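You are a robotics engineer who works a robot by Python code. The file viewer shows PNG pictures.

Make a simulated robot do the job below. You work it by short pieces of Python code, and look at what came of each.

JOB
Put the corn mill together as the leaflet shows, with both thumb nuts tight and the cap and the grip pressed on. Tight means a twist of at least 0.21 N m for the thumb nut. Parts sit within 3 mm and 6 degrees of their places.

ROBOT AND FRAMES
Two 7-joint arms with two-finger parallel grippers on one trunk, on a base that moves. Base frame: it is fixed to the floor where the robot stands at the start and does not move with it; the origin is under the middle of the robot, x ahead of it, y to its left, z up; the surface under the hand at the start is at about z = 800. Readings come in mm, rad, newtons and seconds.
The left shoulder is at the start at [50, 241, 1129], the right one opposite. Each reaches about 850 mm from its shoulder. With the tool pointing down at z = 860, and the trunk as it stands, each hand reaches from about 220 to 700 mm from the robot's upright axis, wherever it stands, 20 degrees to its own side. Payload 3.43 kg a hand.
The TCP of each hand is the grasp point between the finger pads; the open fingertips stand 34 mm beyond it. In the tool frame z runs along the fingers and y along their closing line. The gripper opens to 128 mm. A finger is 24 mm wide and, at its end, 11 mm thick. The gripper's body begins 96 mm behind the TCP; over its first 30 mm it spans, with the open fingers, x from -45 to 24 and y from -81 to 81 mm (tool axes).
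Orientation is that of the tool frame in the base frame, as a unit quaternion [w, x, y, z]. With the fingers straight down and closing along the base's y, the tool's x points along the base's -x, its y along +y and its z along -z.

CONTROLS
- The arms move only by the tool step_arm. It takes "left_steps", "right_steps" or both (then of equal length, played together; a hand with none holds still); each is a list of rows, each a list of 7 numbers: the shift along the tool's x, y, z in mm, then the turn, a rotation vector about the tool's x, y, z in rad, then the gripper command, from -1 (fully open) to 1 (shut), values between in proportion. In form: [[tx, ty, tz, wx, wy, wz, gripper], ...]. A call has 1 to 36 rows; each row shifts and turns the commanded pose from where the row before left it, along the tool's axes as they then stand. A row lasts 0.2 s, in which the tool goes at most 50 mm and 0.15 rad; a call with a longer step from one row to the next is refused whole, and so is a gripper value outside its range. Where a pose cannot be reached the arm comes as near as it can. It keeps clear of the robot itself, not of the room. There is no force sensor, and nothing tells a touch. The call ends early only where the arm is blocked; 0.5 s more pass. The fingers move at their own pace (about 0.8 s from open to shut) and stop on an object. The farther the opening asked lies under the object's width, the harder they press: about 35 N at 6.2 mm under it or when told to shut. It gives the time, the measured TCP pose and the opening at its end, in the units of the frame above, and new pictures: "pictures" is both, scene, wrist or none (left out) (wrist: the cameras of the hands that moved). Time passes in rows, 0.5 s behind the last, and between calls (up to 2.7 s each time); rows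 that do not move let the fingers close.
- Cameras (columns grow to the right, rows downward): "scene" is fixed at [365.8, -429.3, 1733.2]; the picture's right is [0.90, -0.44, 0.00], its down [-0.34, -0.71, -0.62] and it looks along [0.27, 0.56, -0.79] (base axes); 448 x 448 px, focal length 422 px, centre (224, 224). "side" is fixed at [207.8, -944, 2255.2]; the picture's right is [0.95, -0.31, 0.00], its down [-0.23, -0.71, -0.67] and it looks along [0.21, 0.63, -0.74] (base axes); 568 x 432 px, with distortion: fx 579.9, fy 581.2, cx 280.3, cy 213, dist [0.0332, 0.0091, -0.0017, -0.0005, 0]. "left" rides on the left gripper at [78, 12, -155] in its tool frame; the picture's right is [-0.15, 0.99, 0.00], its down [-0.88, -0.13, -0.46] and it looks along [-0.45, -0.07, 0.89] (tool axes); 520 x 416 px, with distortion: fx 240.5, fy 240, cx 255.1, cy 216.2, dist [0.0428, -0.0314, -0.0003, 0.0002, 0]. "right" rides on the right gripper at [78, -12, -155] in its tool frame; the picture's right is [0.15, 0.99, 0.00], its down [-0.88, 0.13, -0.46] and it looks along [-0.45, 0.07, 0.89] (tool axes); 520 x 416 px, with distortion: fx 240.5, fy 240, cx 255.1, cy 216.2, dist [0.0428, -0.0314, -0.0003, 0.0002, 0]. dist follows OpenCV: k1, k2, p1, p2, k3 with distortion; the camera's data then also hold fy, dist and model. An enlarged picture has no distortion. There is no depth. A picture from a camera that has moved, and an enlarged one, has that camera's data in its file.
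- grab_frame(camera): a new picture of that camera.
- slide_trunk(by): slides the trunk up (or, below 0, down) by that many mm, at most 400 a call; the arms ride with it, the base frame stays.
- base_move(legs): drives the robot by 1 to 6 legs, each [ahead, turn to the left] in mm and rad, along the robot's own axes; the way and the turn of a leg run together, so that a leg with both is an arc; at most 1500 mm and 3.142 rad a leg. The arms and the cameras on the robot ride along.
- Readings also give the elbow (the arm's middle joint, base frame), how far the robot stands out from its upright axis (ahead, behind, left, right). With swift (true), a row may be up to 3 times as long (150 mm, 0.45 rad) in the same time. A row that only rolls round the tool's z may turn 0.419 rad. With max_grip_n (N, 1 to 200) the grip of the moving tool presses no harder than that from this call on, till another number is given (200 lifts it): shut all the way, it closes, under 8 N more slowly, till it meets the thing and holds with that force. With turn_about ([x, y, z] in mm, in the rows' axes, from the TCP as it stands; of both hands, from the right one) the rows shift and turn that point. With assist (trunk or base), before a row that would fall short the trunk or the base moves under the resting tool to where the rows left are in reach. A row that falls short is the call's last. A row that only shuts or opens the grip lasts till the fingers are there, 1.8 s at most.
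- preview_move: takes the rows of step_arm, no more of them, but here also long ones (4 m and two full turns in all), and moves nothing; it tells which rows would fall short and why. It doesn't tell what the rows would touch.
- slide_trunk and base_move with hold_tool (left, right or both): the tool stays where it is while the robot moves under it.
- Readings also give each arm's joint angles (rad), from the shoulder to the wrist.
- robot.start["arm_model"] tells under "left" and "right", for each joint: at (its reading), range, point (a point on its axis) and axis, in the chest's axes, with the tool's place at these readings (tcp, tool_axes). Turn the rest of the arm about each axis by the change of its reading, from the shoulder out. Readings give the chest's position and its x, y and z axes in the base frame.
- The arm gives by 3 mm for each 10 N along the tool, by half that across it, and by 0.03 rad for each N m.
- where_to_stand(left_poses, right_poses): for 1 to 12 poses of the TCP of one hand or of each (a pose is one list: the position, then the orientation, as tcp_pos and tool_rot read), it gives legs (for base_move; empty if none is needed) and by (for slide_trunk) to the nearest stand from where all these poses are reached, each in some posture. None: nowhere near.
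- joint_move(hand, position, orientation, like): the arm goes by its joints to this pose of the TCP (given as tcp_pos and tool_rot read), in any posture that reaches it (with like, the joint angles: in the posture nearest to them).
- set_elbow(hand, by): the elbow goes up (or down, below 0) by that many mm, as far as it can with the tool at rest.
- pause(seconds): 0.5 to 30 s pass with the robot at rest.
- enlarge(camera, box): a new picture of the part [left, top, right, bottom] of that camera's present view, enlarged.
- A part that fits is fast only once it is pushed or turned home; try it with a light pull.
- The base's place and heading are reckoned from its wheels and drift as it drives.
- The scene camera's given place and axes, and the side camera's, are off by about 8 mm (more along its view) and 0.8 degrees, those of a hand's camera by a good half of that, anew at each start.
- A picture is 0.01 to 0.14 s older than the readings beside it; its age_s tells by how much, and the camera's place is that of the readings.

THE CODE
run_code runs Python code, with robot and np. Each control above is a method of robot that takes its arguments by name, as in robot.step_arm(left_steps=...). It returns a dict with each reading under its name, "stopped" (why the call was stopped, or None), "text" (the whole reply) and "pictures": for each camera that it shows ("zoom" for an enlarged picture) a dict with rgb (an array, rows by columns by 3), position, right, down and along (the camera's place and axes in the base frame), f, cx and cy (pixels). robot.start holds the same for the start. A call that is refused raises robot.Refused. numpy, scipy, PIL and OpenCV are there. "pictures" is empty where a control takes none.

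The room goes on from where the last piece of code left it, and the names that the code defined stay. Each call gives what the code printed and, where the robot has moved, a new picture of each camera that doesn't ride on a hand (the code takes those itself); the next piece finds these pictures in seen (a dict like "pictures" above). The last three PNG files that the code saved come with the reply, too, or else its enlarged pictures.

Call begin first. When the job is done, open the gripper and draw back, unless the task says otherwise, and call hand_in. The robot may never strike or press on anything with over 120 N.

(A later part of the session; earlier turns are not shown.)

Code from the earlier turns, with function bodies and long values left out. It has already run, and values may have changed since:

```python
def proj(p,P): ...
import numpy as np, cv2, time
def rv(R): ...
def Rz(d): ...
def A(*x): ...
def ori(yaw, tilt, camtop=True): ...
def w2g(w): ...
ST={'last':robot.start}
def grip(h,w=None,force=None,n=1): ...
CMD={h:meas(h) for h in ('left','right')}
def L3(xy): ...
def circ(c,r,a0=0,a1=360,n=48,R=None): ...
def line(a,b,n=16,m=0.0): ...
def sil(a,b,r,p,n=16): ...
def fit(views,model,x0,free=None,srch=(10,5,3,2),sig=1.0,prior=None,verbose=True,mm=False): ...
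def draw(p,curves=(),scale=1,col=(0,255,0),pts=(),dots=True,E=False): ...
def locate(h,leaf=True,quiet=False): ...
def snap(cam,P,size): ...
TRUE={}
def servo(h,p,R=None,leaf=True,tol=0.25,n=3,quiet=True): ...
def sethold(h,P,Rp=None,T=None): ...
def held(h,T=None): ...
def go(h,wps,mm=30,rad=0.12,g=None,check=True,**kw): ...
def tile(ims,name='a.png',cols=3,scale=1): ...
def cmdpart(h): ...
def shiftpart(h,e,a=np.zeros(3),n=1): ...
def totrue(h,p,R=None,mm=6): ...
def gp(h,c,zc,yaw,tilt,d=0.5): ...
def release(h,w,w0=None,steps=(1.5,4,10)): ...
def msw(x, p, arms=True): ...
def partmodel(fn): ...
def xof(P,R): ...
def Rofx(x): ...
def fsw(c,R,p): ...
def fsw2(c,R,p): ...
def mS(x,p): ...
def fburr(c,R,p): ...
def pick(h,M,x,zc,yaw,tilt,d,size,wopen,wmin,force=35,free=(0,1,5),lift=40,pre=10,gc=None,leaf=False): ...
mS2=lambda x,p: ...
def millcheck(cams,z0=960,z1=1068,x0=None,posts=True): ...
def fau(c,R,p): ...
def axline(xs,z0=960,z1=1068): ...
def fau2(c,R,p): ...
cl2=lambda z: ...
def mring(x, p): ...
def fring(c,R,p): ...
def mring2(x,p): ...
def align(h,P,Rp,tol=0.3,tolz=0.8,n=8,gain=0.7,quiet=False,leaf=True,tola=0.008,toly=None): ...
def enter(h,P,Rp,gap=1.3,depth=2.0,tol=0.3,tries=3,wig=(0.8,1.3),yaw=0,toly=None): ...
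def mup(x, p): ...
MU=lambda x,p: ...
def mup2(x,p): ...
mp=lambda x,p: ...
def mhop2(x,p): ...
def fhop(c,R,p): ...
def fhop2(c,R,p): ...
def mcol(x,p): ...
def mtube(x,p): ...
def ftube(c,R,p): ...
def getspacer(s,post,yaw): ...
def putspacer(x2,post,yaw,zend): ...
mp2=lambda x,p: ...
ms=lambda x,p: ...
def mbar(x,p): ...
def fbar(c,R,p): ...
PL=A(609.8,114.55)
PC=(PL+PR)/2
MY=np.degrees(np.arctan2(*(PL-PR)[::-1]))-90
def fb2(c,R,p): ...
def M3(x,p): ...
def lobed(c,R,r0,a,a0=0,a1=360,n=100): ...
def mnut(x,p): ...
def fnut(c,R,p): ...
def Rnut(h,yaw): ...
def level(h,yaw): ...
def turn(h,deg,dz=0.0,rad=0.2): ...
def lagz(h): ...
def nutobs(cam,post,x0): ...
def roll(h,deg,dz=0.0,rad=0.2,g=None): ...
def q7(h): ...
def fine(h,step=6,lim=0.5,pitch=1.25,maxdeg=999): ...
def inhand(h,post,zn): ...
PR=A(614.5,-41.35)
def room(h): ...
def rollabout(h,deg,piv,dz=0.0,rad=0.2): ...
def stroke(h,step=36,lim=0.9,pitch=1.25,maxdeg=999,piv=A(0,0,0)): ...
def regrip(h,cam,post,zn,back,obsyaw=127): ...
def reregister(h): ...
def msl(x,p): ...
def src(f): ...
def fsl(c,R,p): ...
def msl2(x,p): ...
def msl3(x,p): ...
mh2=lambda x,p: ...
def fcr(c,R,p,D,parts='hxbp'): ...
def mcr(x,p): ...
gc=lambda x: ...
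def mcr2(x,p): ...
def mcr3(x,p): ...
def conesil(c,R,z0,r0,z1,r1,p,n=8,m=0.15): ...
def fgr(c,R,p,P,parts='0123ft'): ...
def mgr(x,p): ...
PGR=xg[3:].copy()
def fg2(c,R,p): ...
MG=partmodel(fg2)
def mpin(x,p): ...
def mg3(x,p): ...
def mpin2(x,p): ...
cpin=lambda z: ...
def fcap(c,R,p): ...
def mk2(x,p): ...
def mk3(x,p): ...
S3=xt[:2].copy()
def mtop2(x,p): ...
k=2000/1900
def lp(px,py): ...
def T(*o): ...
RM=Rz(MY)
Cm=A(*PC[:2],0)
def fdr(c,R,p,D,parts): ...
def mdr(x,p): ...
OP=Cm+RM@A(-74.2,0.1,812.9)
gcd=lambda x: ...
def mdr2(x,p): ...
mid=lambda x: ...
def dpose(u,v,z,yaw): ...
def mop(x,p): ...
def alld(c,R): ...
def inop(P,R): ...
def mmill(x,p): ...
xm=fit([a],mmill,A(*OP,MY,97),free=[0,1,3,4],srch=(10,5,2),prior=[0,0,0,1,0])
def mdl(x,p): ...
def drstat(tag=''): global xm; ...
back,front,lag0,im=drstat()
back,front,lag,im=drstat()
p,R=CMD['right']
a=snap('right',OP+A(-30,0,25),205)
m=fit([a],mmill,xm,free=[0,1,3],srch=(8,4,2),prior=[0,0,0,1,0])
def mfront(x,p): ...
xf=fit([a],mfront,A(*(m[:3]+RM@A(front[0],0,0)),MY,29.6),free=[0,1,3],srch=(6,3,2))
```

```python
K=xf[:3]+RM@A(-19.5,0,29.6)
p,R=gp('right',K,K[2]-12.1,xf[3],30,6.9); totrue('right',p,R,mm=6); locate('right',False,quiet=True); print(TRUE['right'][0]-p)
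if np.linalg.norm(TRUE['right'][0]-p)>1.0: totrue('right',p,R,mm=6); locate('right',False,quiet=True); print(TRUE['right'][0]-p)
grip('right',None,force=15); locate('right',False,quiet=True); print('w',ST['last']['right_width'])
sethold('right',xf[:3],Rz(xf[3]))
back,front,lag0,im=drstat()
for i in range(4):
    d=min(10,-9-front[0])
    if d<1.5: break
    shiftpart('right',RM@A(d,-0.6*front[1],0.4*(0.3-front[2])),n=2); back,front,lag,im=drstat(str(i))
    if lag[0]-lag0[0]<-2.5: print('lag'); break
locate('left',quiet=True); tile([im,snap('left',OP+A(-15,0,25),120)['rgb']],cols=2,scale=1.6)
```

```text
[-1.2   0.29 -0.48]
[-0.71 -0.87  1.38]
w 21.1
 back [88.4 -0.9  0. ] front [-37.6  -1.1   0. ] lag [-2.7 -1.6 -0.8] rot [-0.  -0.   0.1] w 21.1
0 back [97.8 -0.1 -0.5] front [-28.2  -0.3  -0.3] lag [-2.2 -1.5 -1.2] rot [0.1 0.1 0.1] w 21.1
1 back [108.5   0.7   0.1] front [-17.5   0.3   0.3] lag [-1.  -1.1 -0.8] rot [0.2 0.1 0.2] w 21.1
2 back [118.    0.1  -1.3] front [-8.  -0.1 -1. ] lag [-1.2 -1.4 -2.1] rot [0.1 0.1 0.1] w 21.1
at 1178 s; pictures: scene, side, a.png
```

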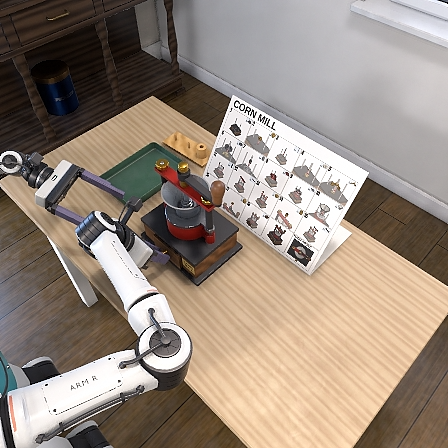

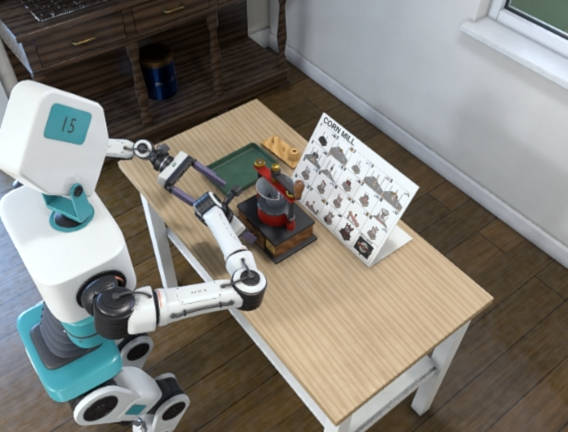

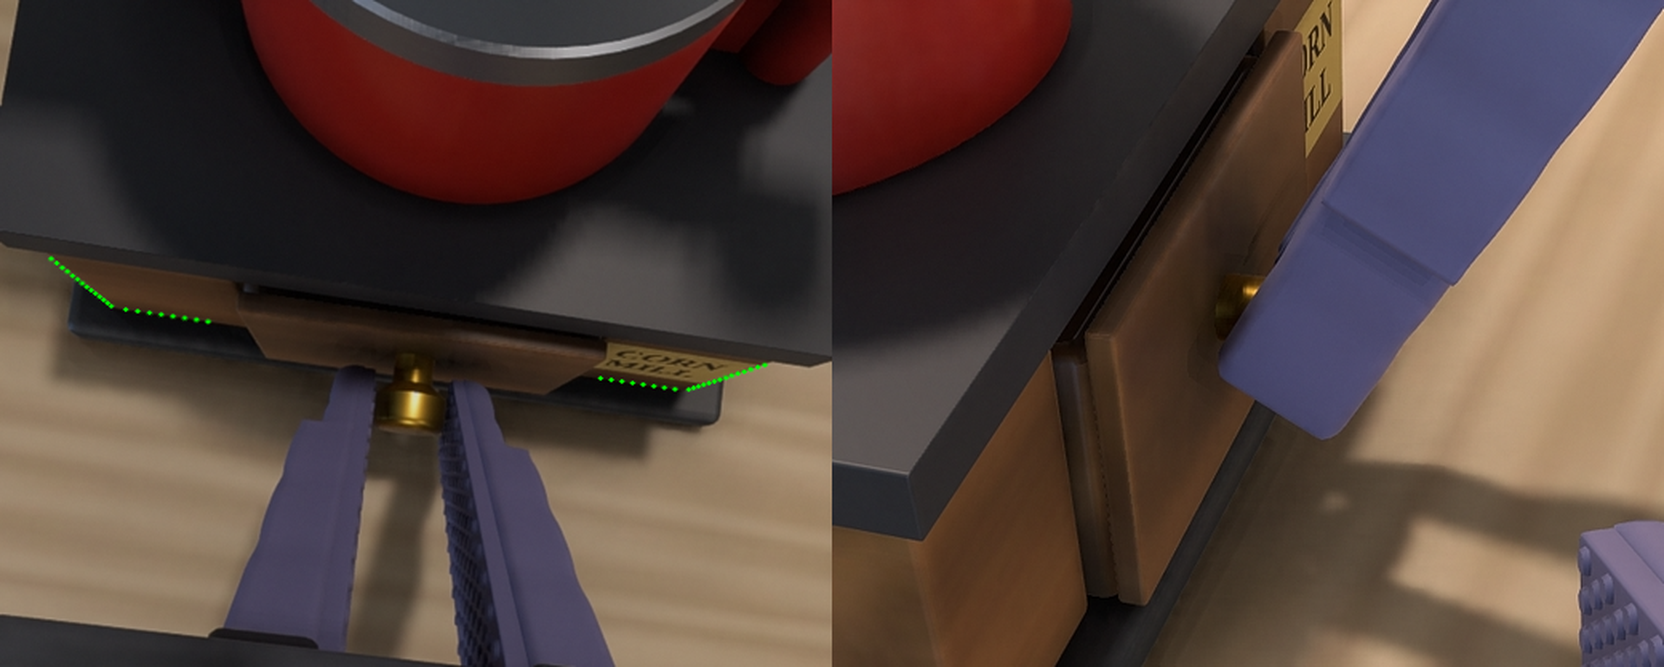

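```python
ims=[]; l0=-1.6
for i in range(8):
    shiftpart('right',RM@A(2.0,-0.5*front[1],0.3*(0.0-front[2])),n=1); back,front,lag,im=drstat(str(i))
    if i>=2: ims.append(snap('left',OP+A(-5,20,25),90)['rgb'])
    if lag[0]-l0<-2.5 or front[0]>2.0: break
tile(ims[-5:]+[im],cols=3,scale=1.27)
```

```text
0 back [120.2   0.5  -0.4] front [-5.8  0.3 -0.1] lag [-0.6 -1.5 -1.5] rot [0.2 0.1 0.1] w 21.1
1 back [122.6   0.3  -0.8] front [-3.4  0.  -0.4] lag [-0.5 -0.2 -1.8] rot [0.1 0.2 0.1] w 21.1
2 back [123.1   0.4  -0.2] front [-2.9  0.2  0.2] lag [-1.8 -0.1 -1.3] rot [0.1 0.2 0.1] w 21.1
3 back [124.1   1.9  -1.6] front [-1.9  1.6 -0.5] lag [-4.   1.2 -2. ] rot [0.2 0.5 0.1] w 21.1
4 back [124.1   2.1  -2.2] front [-1.9  1.5 -0.8] lag [-5.3  2.4 -2.4] rot [0.2 0.6 0.3] w 21.1
at 1181 s; pictures: scene, side, a.png
```

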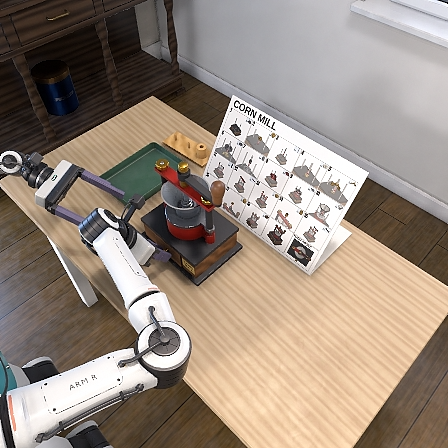

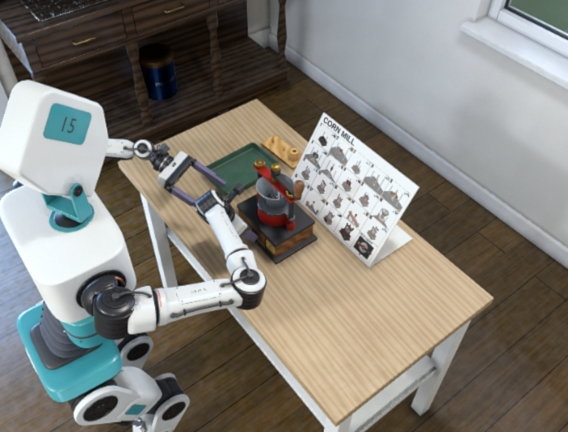

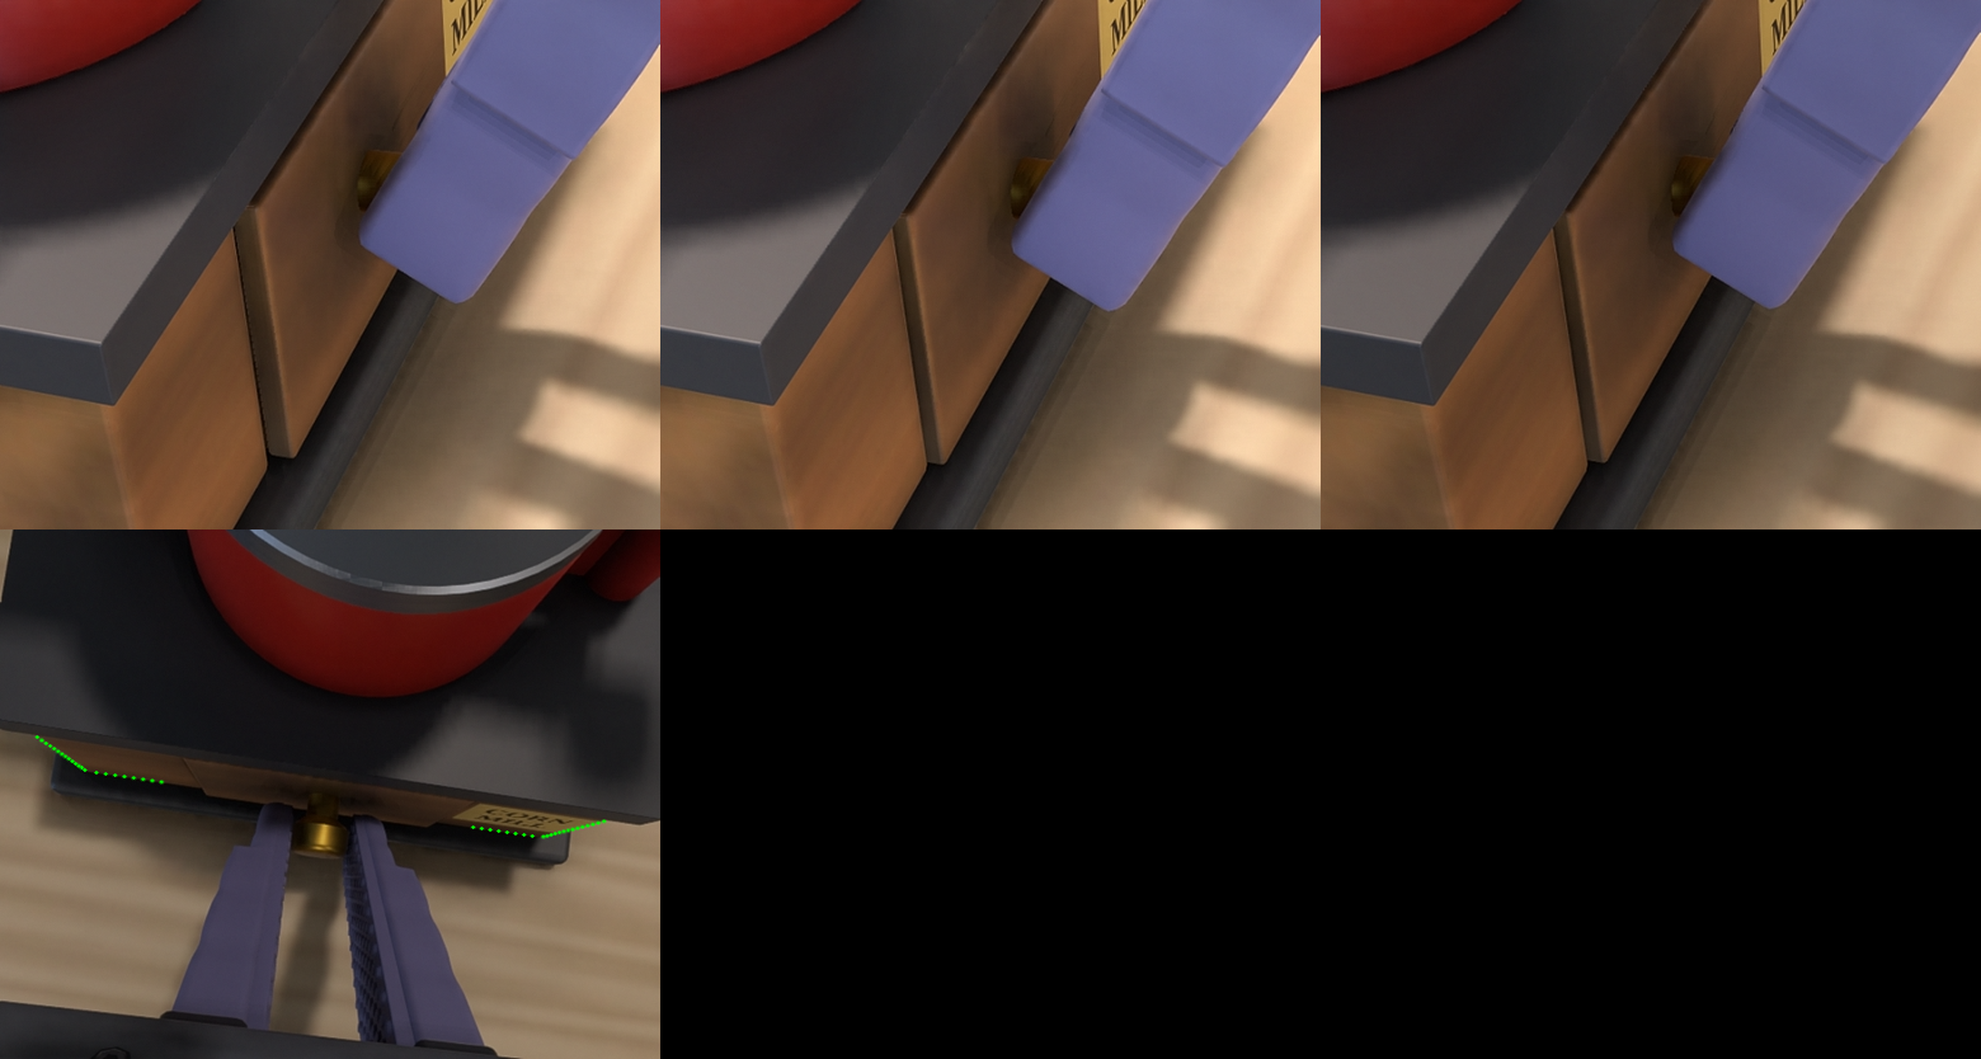

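```python
shiftpart('right',RM@A(-3.0,1.2,0),n=1); back,front,lag,im=drstat()
release('right',44); p,R=CMD['right']; go('right',[(p+RM@A(-45,0,4),None),(p+RM@A(-100,0,5),ori(MY,50))],mm=12)
locate('right'); locate('left'); a=snap('right',OP+A(-10,0,25),190); b=snap('left',OP+A(-10,0,25),120)
tile([a['rgb'],b['rgb']],cols=2,scale=1.8)
```

```text
back [124.    2.1  -0.5] front [-2.   1.2  0.3] lag [-2.4 -0.3 -1.3] rot [0.2 0.4 0.4] w 21.1
right no leaflet fix 13
left leaf n 79 med 0.06 true-read [-0.05 -1.33 -0.55] [-0.06 -0.01 -0.15]
at 1186 s; pictures: scene, side, a.png
```

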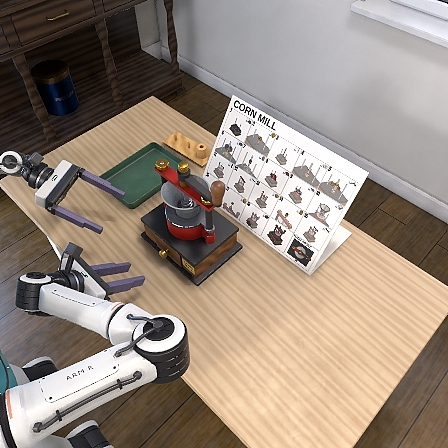

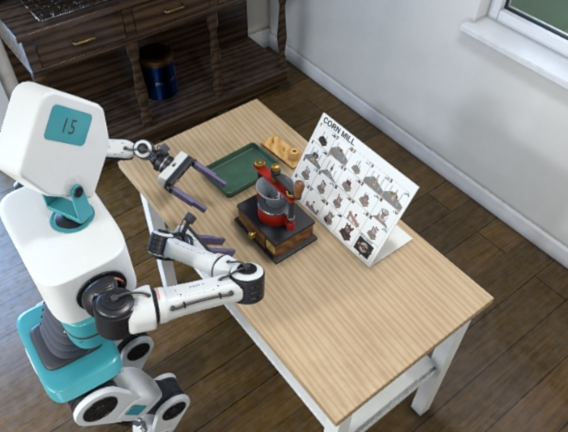

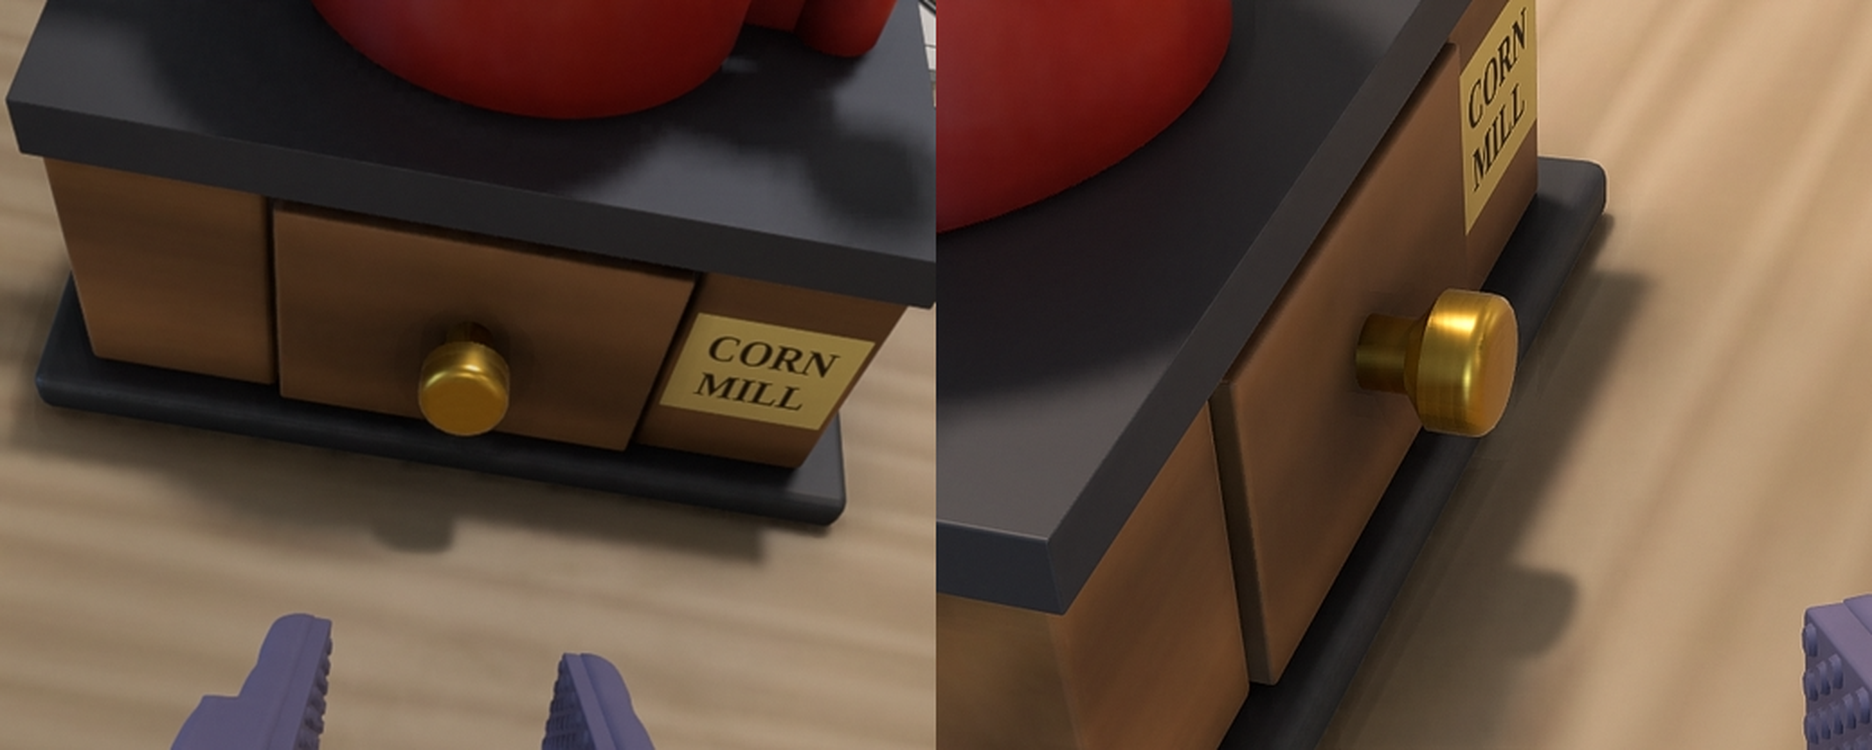

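```python
s=1.8
loc=lambda P:(RM.T@(P-Cm)).round(2)
P,e=T((a,281,397),(b,336,684)); print('plate BL',loc(P),e)
P,e=T((a,273,384),(b,312,690)); print('wall BL',loc(P),e)
P,e=T((a,274,210),(b,294,381)); print('plate TL',loc(P),e)
P,e=T((a,463,397),(b,564,365)); print('knob face',loc(P),e)
P,e=T((a,797,468),(b,602,195)); print('wall outer right',loc(P),e)
P,e=T((a,8,98),(b,112,539)); print('top plate corner',loc(P),e)
a1=snap('left',OP+A(0,50,25),50)
go('right',[(A(430,-60,960),ori(0,50)),(A(560,-215,960),ori(5,50)),(A(665,-200,900),ori(0,58))],mm=25); locate('right')
q=snap('right',lp(1670,1450),85)
# rectify onto the leaflet's plane
X0=A(1670*k/5,1450*k/5-22); g=np.arange(-45,45,0.1); XX,YY=np.meshgrid(g+X0[0],g+X0[1]); U=proj(q,L3(np.c_[XX.ravel(),YY.ravel()])).reshape(len(g),len(g),2).astype(np.float32)
rect=cv2.remap(q['rgb'],U[...,0],U[...,1],cv2.INTER_CUBIC); rect=np.clip(rect*1.8,0,255).astype(np.uint8)
tile([rect,cv2.resize(a1['rgb'],None,fx=1.7,fy=1.7)],cols=2)
```

```text
plate BL [-77.65  49.18 813.1 ] [0.4 0.4]
wall BL [-74.57  51.94 813.82] [0.14 0.14]
plate TL [-77.41  49.19 869.5 ] [0.24 0.24]
knob face [-99.58   1.68 844.47] [0.97 0.97]
wall outer right [-74.91 -97.12 812.89] [0.59 0.59]
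top plate corner [-77.68 103.19 884.5 ] [0.11 0.11]
right leaf n 85 med 0.08 true-read [-0.37 -1.17  0.72] [-0.04 -0.03 -0.06]
at 1192 s; pictures: scene, side, a.png
```

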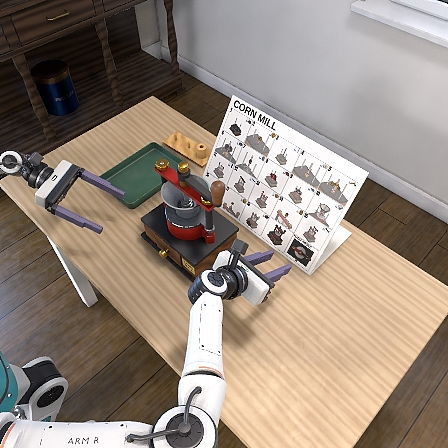

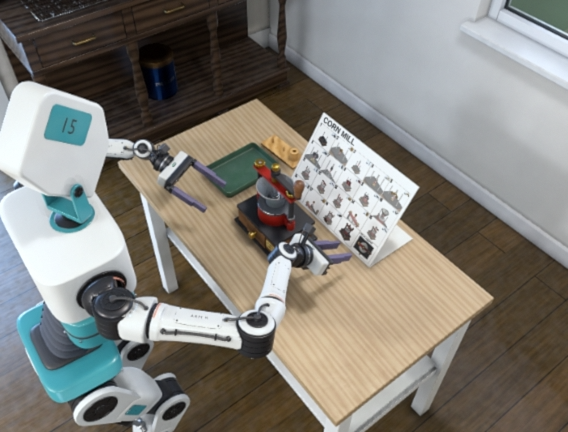

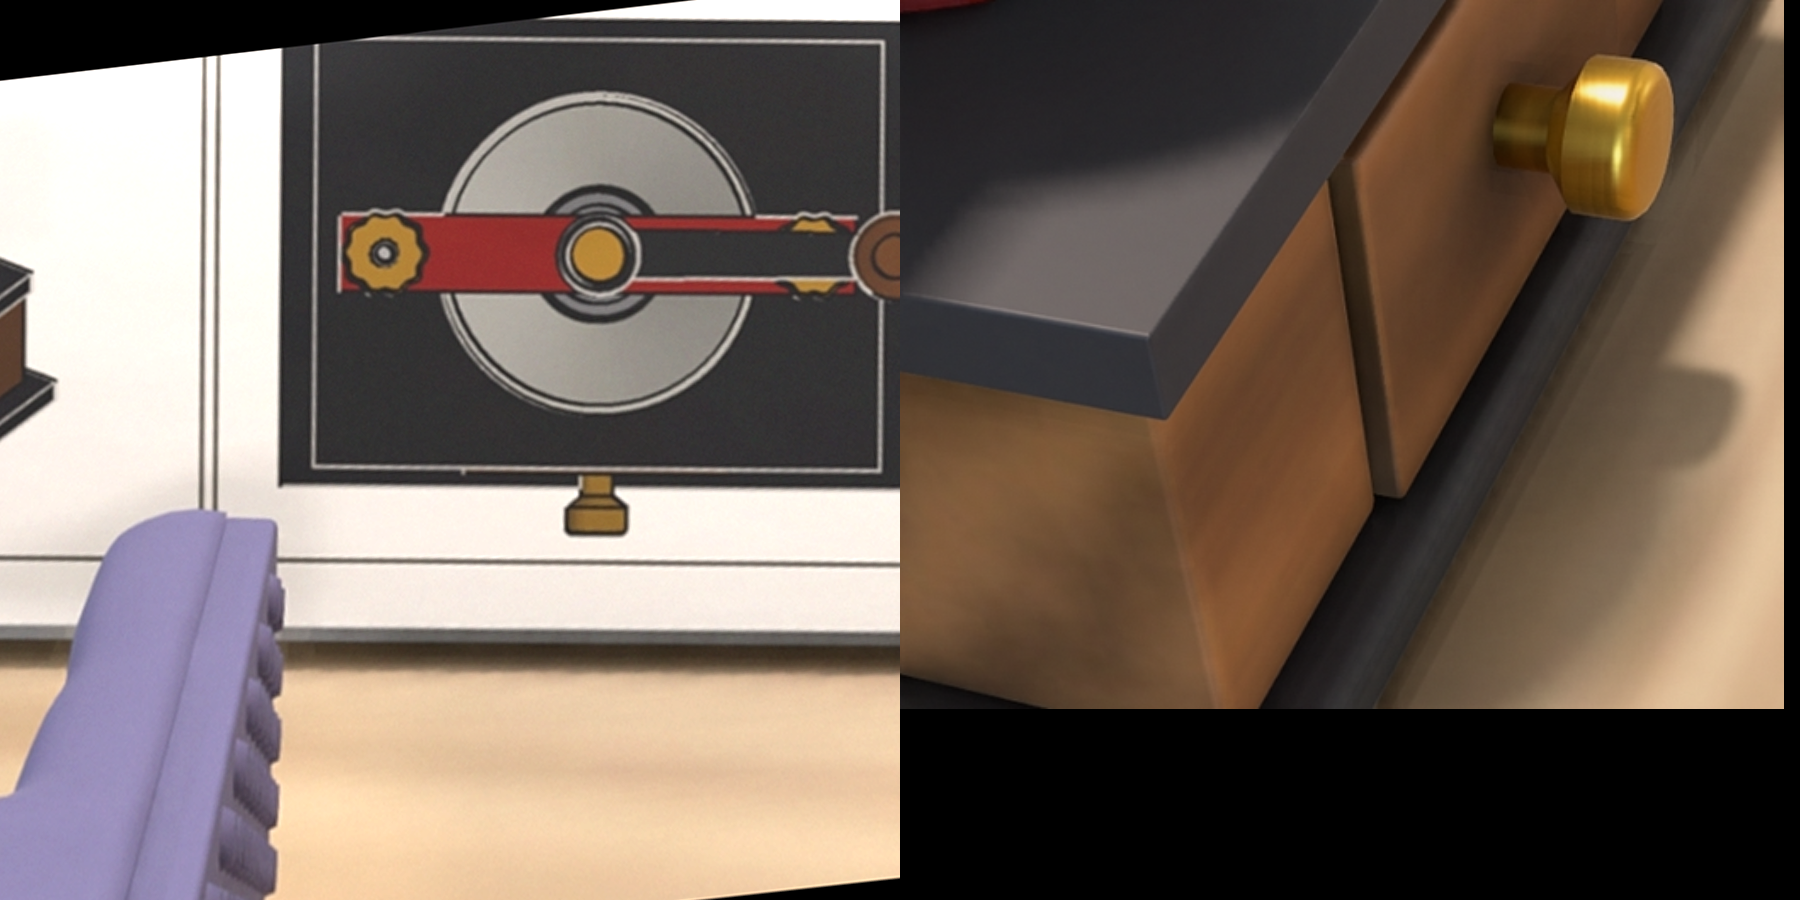

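```python
X0=A(1670*k/5+15,1450*k/5-22-5); q=snap('right',L3(X0[None])[0],30)
g=np.arange(-20,20,0.04); XX,YY=np.meshgrid(g+X0[0],g+X0[1]); U=proj(q,L3(np.c_[XX.ravel(),YY.ravel()])).reshape(len(g),len(g),2).astype(np.float32)
rect2=cv2.remap(q['rgb'],U[...,0],U[...,1],cv2.INTER_CUBIC); rect2=np.clip(rect2*1.8,0,255).astype(np.uint8)
gr=rect.astype(float).mean(2)
print('col through plate',[(y,int(gr[y,520:560].mean())) for y in range(460,492,2)])
print('col through knob',[(y,int(gr[y,585:610].mean())) for y in range(462,542,2)])
print('top',[(y,int(gr[y,580:620].mean())) for y in range(14,50,2)])
locate('left'); b=snap('left',OP+A(-10,15,28),90)
def mdf(x,p):
    c=Cm+RM@A(x[0],x[1],812.9);R=Rz(MY+x[2]);P=lambda *v:c+R@A(*v)
    return [line(P(0,48,0),P(0,10,0),12,0.05),line(P(0.3,48,56.3),P(0.3,-45,56.3),16,0.05),line(P(0,-48.5,25),P(0,-48.5,54),10)]
def mtp(x,p):
    P=lambda *v:Cm+RM@A(*v)
    return [line(P(x[0],100,884.3),P(x[0],0,884.3),16),line(P(x[1],92,812.9),P(x[1],56,812.9),10)]
y=fit([b],mdf,A(-78,0.5,0),free=[0],srch=(6,3,2)); y2=fit([b],mtp,A(-78,-75),srch=(6,3,2))
tile([rect2,cv2.resize(draw(b,mdf(y,b)+mtp(y2,b)),None,fx=1.9,fy=1.9)],cols=2)
```

```text
col through plate [(460, 49), (462, 44), (464, 53), (466, 117), (468, 174), (470, 128), (472, 59), (474, 39), (476, 46), (478, 49), (480, 47), (482, 42), (484, 67), (486, 136), (488, 200), (490, 236)]
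col through knob [(462, 45), (464, 49), (466, 100), (468, 159), (470, 140), (472, 69), (474, 47), (476, 84), (478, 107), (480, 106), (482, 104), (484, 103), (486, 103), (488, 104), (490, 107), (492, 97), (494, 64), (496, 49), (498, 75), (500, 98), (502, 102), (504, 88), (506, 53), (508, 55), (510, 92), (512, 110), (514, 107), (516, 104), (518, 104), (520, 104), (522, 104), (524, 104), (526, 106), (528, 107), (530, 82), (532, 43), (534, 64), (536, 152), (538, 230), (540, 248)]
top [(14, 254), (16, 253), (18, 175), (20, 65), (22, 38), (24, 49), (26, 49), (28, 49), (30, 49), (32, 49), (34, 43), (36, 65), (38, 137), (40, 154), (42, 85), (44, 45), (46, 48), (48, 49)]
left leaf n 76 med 0.06 true-read [ 0.03 -1.09 -0.24] [-0.03  0.01 -0.01]
fit [-77.58   0.5    0.  ] med 0.32 inl 1.00
fit [-77.65 -74.24] med 0.20 inl 1.00
at 1192 s; pictures: a.png
```

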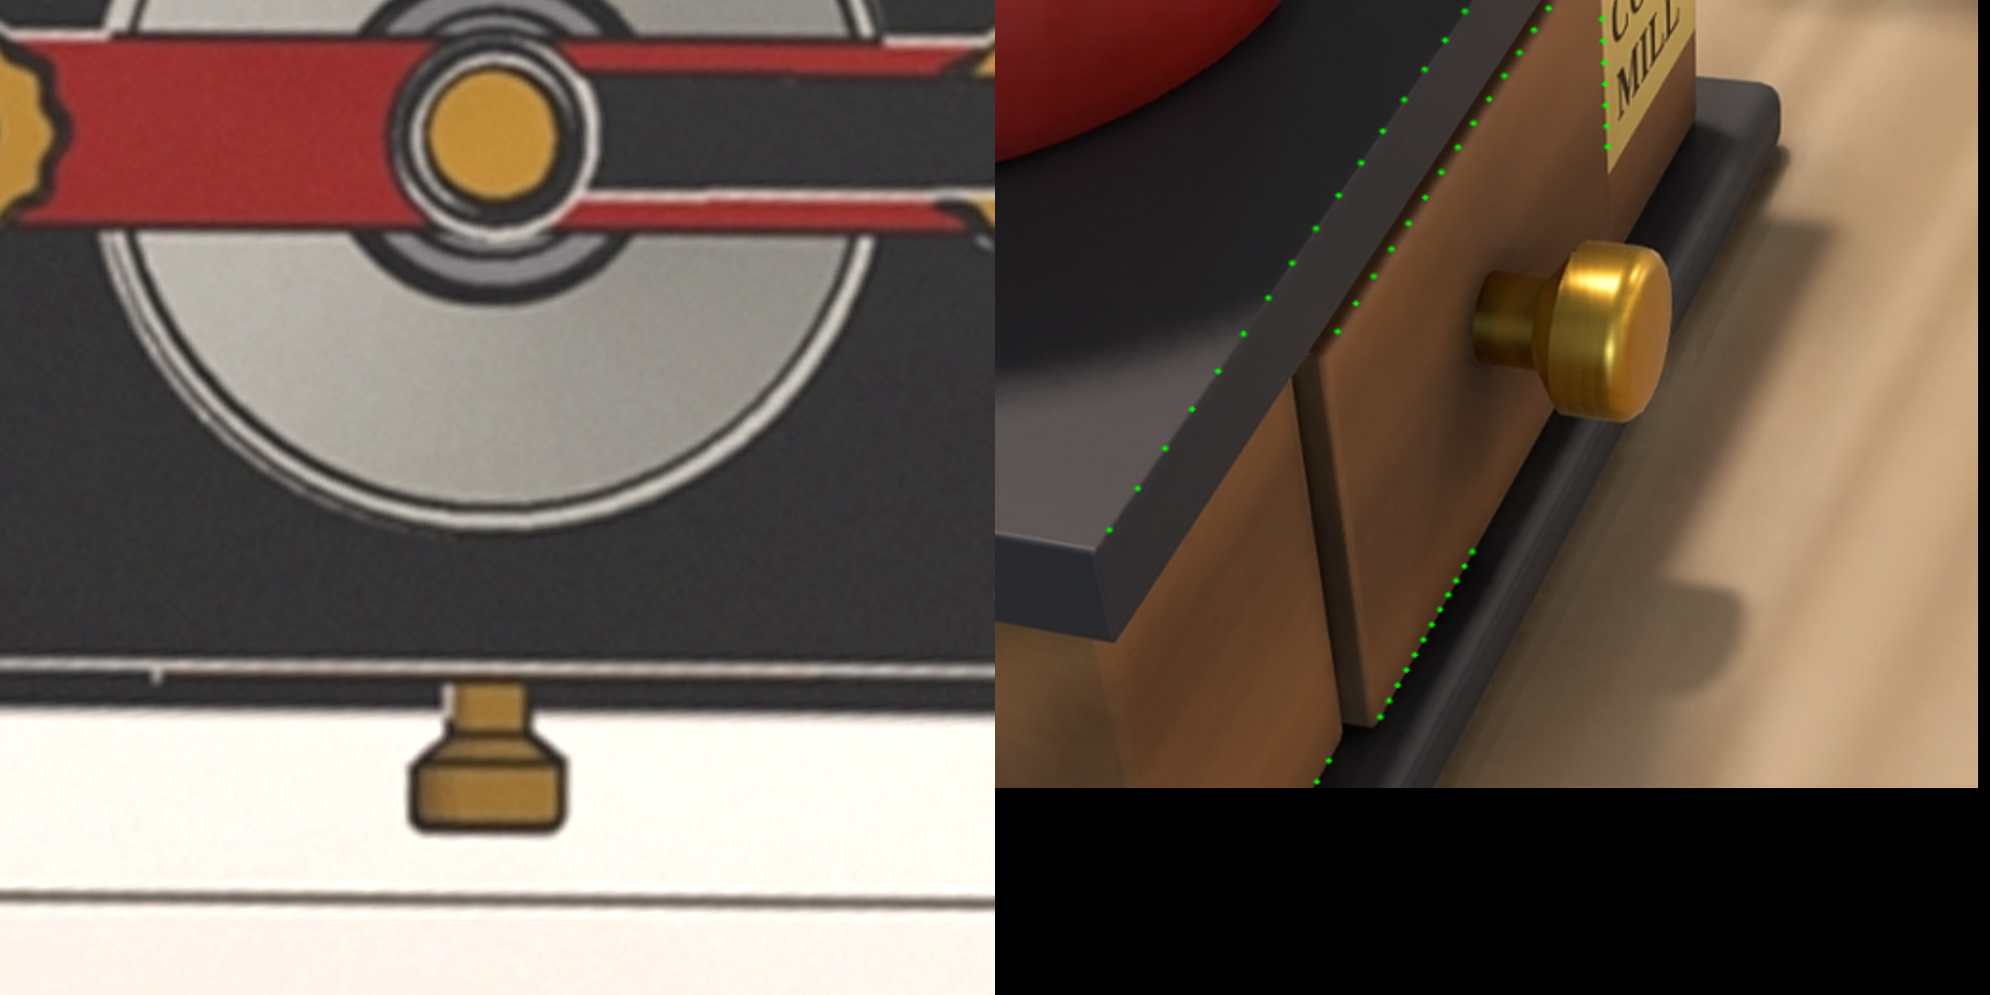

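```python
go('right',[(A(560,-230,1000),ori(20,55)),(A(510,-150,1090),ori(50,60))],mm=25)
go('left',[(A(470,220,1040),ori(-55,60)),(A(520,130,1120),ori(-45,45))],mm=25)
locate('left');locate('right')
a=snap('left',A(612,37,1000),150); b=snap('right',A(612,20,1000),260); c=snap('left',A(612,20,1060),210); d=snap('right',A(612,20,1065),150)
res=[]
for post in (PL,PR):
    q1=snap('left',A(*post[:2],1043),45); q2=snap('right',A(*post[:2],1040),45); res+=[q1['rgb'],q2['rgb']]
vs=[snap('left',A(*S3,1075),60),snap('right',A(*S3,1070),60)]
y=fit(vs,mtop2,A(*S3,1077.1,*S3,1071.8),srch=(6,3,2))
gq=[snap('left',A(614,-71,1085),90),snap('right',A(614,-71,1085),90)]
mgg=lambda x,p:fgr(x[:3],Rofx(x),p,PGR,'012f')
yg=fit(gq,mgg,A(614,-71,1058.5,2.3,0.2,0),free=[0,1,2],srch=(10,5,2))
print('crank azimuth',np.degrees(np.arctan2(yg[1]-y[4],yg[0]-y[3])),'want',MY-90)
tile([q['rgb'] for q in (a,b,c,d)]+[draw(q,mgg(yg,q)) for q in gq],cols=3,scale=1.27); tile(res,'b.png',cols=4)
```

```text
left leaf n 147 med 0.05 true-read [-0.58 -0.85 -0.52] [-0.11 -0.04  0.  ]
right leaf n 195 med 0.06 true-read [-0.53 -1.37  0.28] [ 0.11 -0.06 -0.01]
fit [ 611.64   35.43 1076.95  612.13   35.54 1071.63] med 0.30 inl 0.83
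fit [ 613.34  -72.46 1057.43    2.3     0.2     0.  ] med 0.44 inl 0.71
crank azimuth -89.35835965742639 want -88.2359138098578
at 1199 s; pictures: scene, side, a.png, b.png
```

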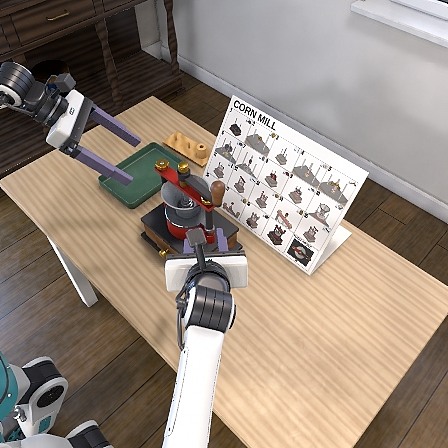

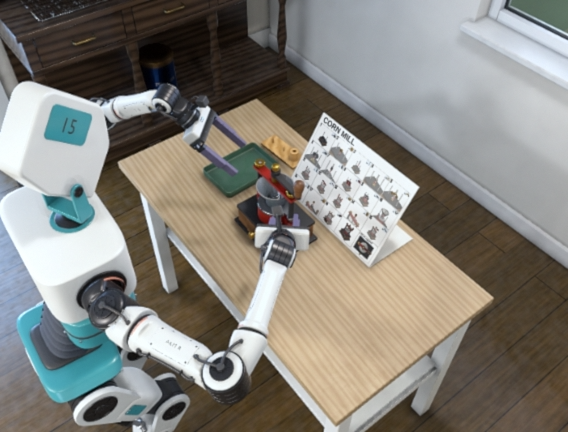

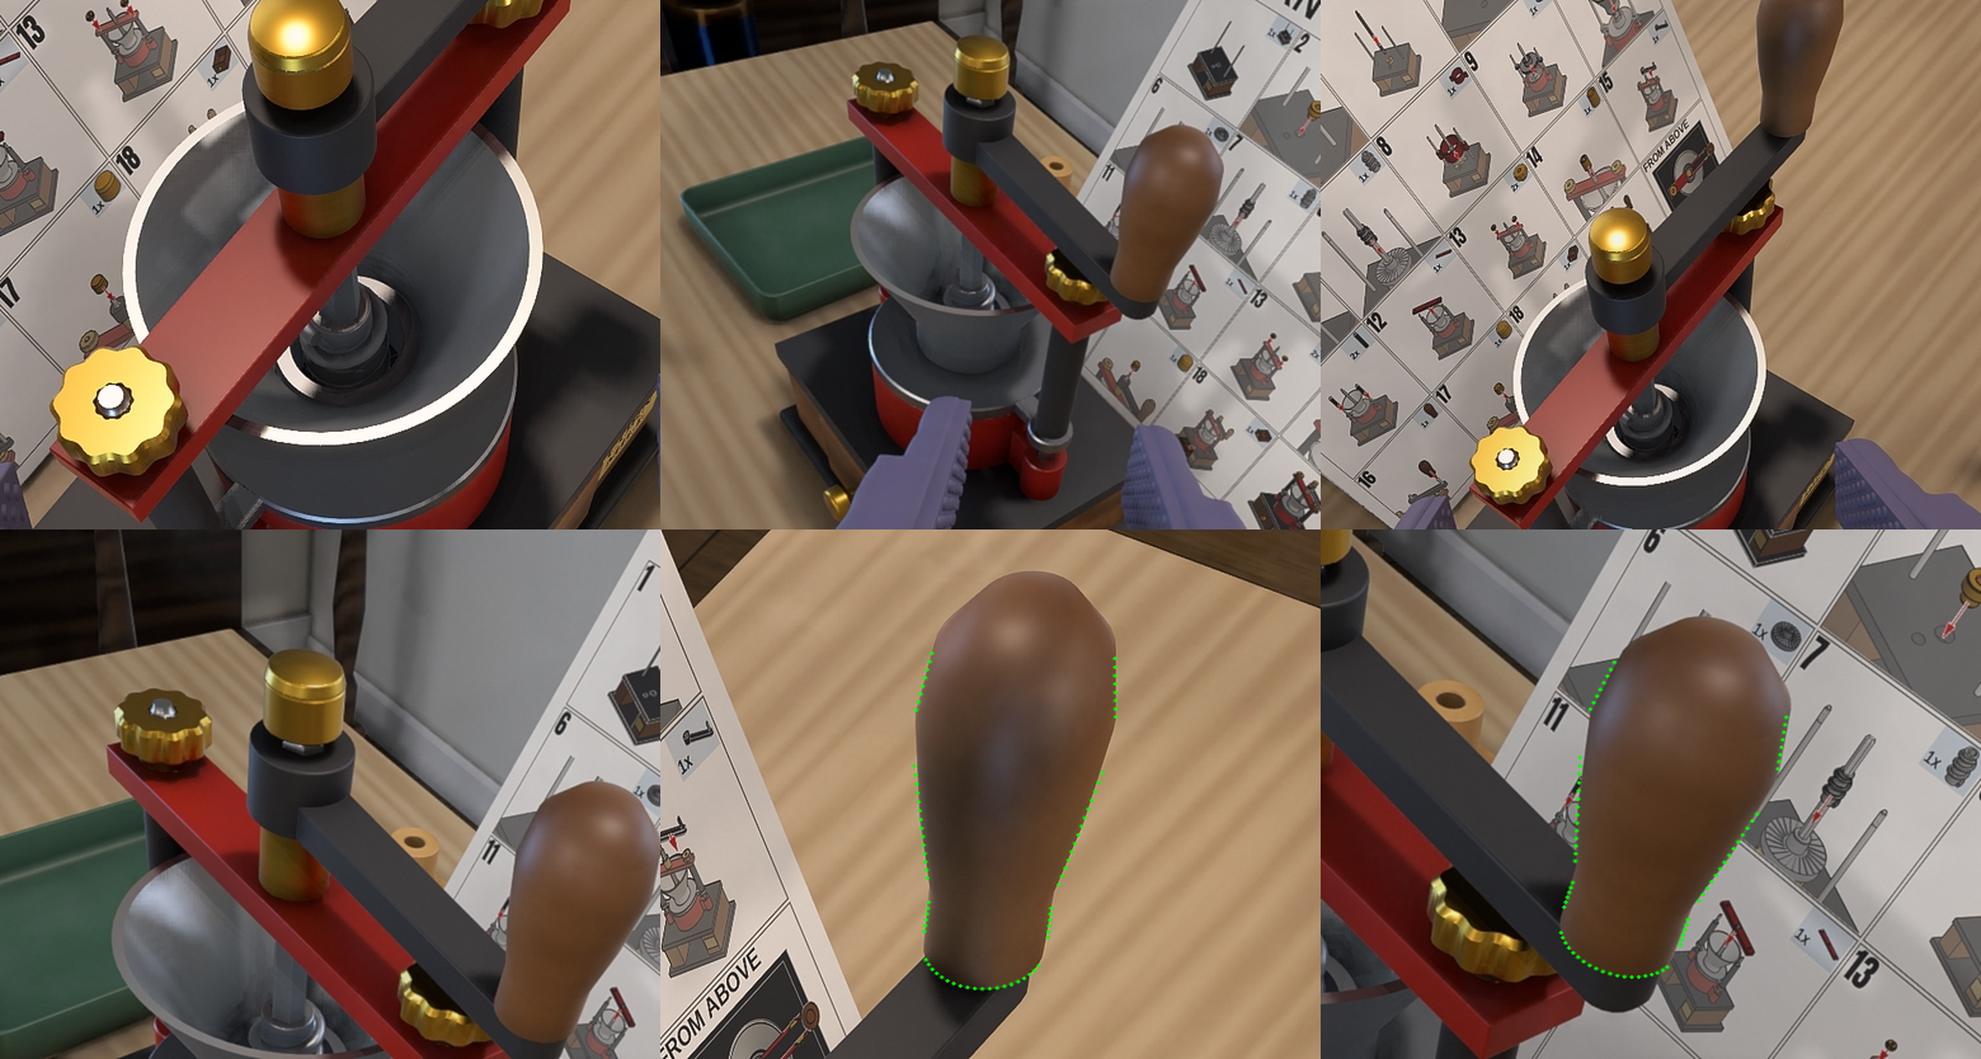

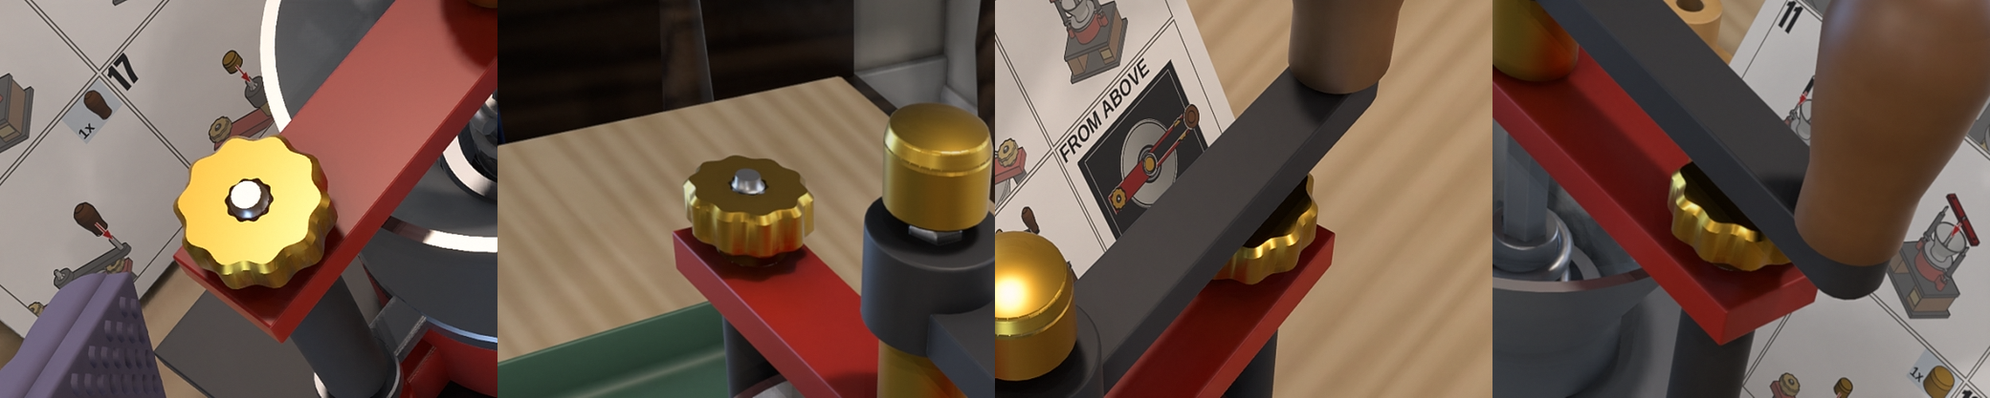

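```python
def mpt(x,p): return [circ(x[:3],2.55,n=20)]
q1=snap('left',A(*PL[:2],1046),30); q2=snap('right',A(*PL[:2],1046),30)
pl=fit([q1,q2],mpt,A(*PL[:2],1046.3),srch=(10,5,2)); dM=pl[:2]-PL[:2]; print('mill shift',dM)
GT=A(*(PC[:2]+dM+108.6*A(np.cos(np.radians(MY-90)),np.sin(np.radians(MY-90)))),1057.5); print(GT,yg[:3])
ring=GT+A(0,-1.5,38)
p,R=gp('right',ring,ring[2]-23.5,85,50,-9.1)
go('right',[(p+A(0,-70,15),R)],mm=20,g=w2g(60)); locate('right',quiet=True)
go('right',[(p+A(0,-25,3),R)],mm=12); locate('right',quiet=True); totrue('right',p,R,mm=6); servo('right',p,R,tol=0.5,n=3); locate('left',quiet=True)
gq=[snap('left',A(614,-71,1085),90),snap('right',A(614,-71,1085),90)]
tile([draw(gq[0],mgg(yg,gq[0])),draw(gq[1],MG(yg,gq[1]))],cols=2,scale=1.4)
```

```text
fit [ 610.14  114.97 1046.46] med 0.30 inl 0.63
mill shift [0.34 0.42]
[ 615.89  -71.5  1057.5 ] [ 613.34  -72.46 1057.43]
servo 3 [-0.4   0.51 -0.37] [-0.07 -0.18 -0.01]
at 1206 s; pictures: scene, side, a.png
```

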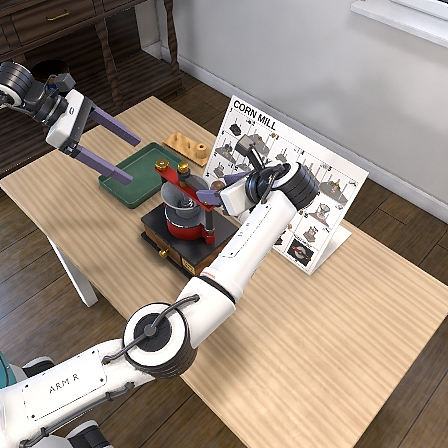

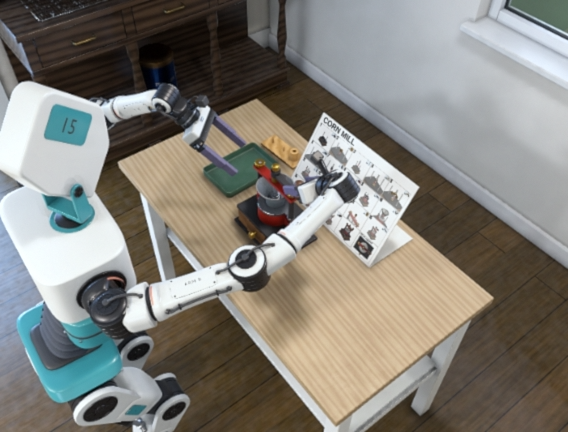

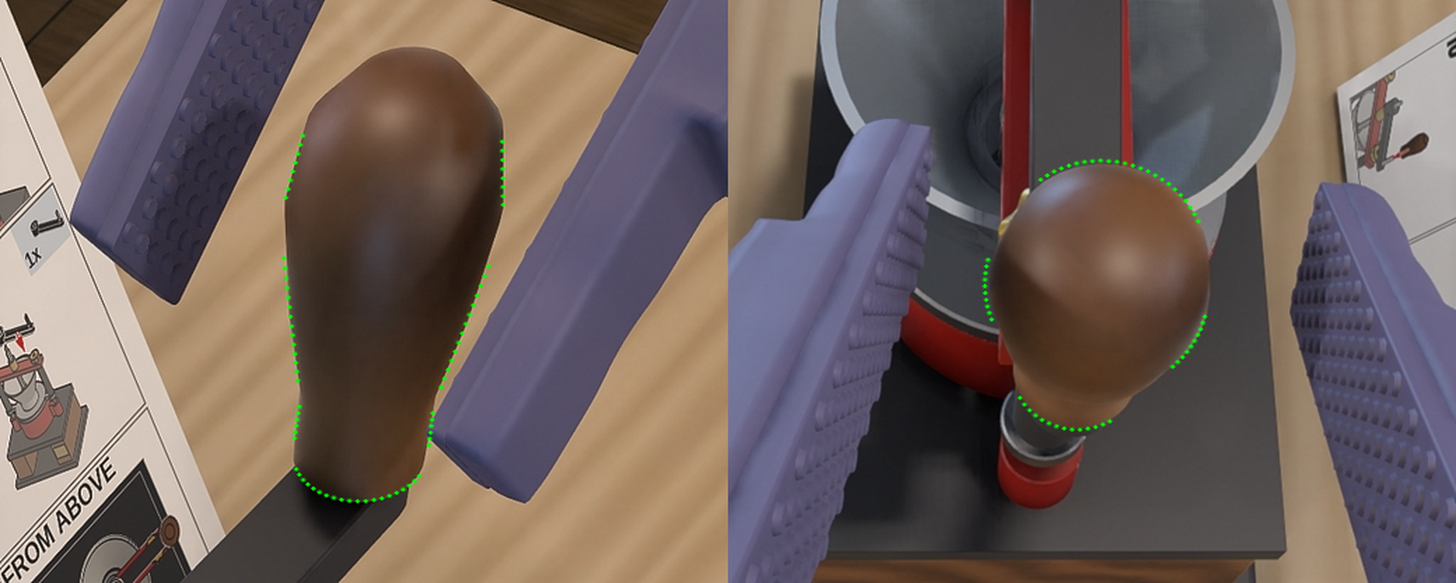

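```python
grip('right',None,force=6); print(ST['last']['right_width']); release('right',60,steps=(2,6,14))
p,R=CMD['right']; go('right',[(p+A(0,-35,5),None),(p+A(-40,-90,0),ori(65,60))],mm=12)
locate('left',quiet=True); locate('right',quiet=True)
gq=[snap('left',A(614,-71,1085),90),snap('right',A(614,-71,1085),90)]
yg2=fit(gq,mgg,yg,free=[0,1,2],srch=(14,8,4,2))
vs=[snap('left',A(*S3,1075),60),snap('right',A(*S3,1070),60)]
y=fit(vs[:1]+vs[1:],mtop2,A(*S3,1077.1,*S3,1071.8),srch=(6,3,2))
print('crank azimuth',np.degrees(np.arctan2(yg2[1]-y[4],yg2[0]-y[3])),'want',MY-90)
tile([draw(q,mgg(yg2,q)) for q in gq]+[draw(q,mtop2(y,q)) for q in vs],cols=2,scale=1.3)
```

```text
30.0
fit [ 615.71  -72.36 1057.38    2.3     0.2     0.  ] med 0.41 inl 0.79
fit [ 611.49   35.46 1077.02  611.83   35.5  1071.75] med 0.34 inl 0.76
crank azimuth -87.93929310273384 want -88.2359138098578
at 1214 s; pictures: scene, side, a.png
```

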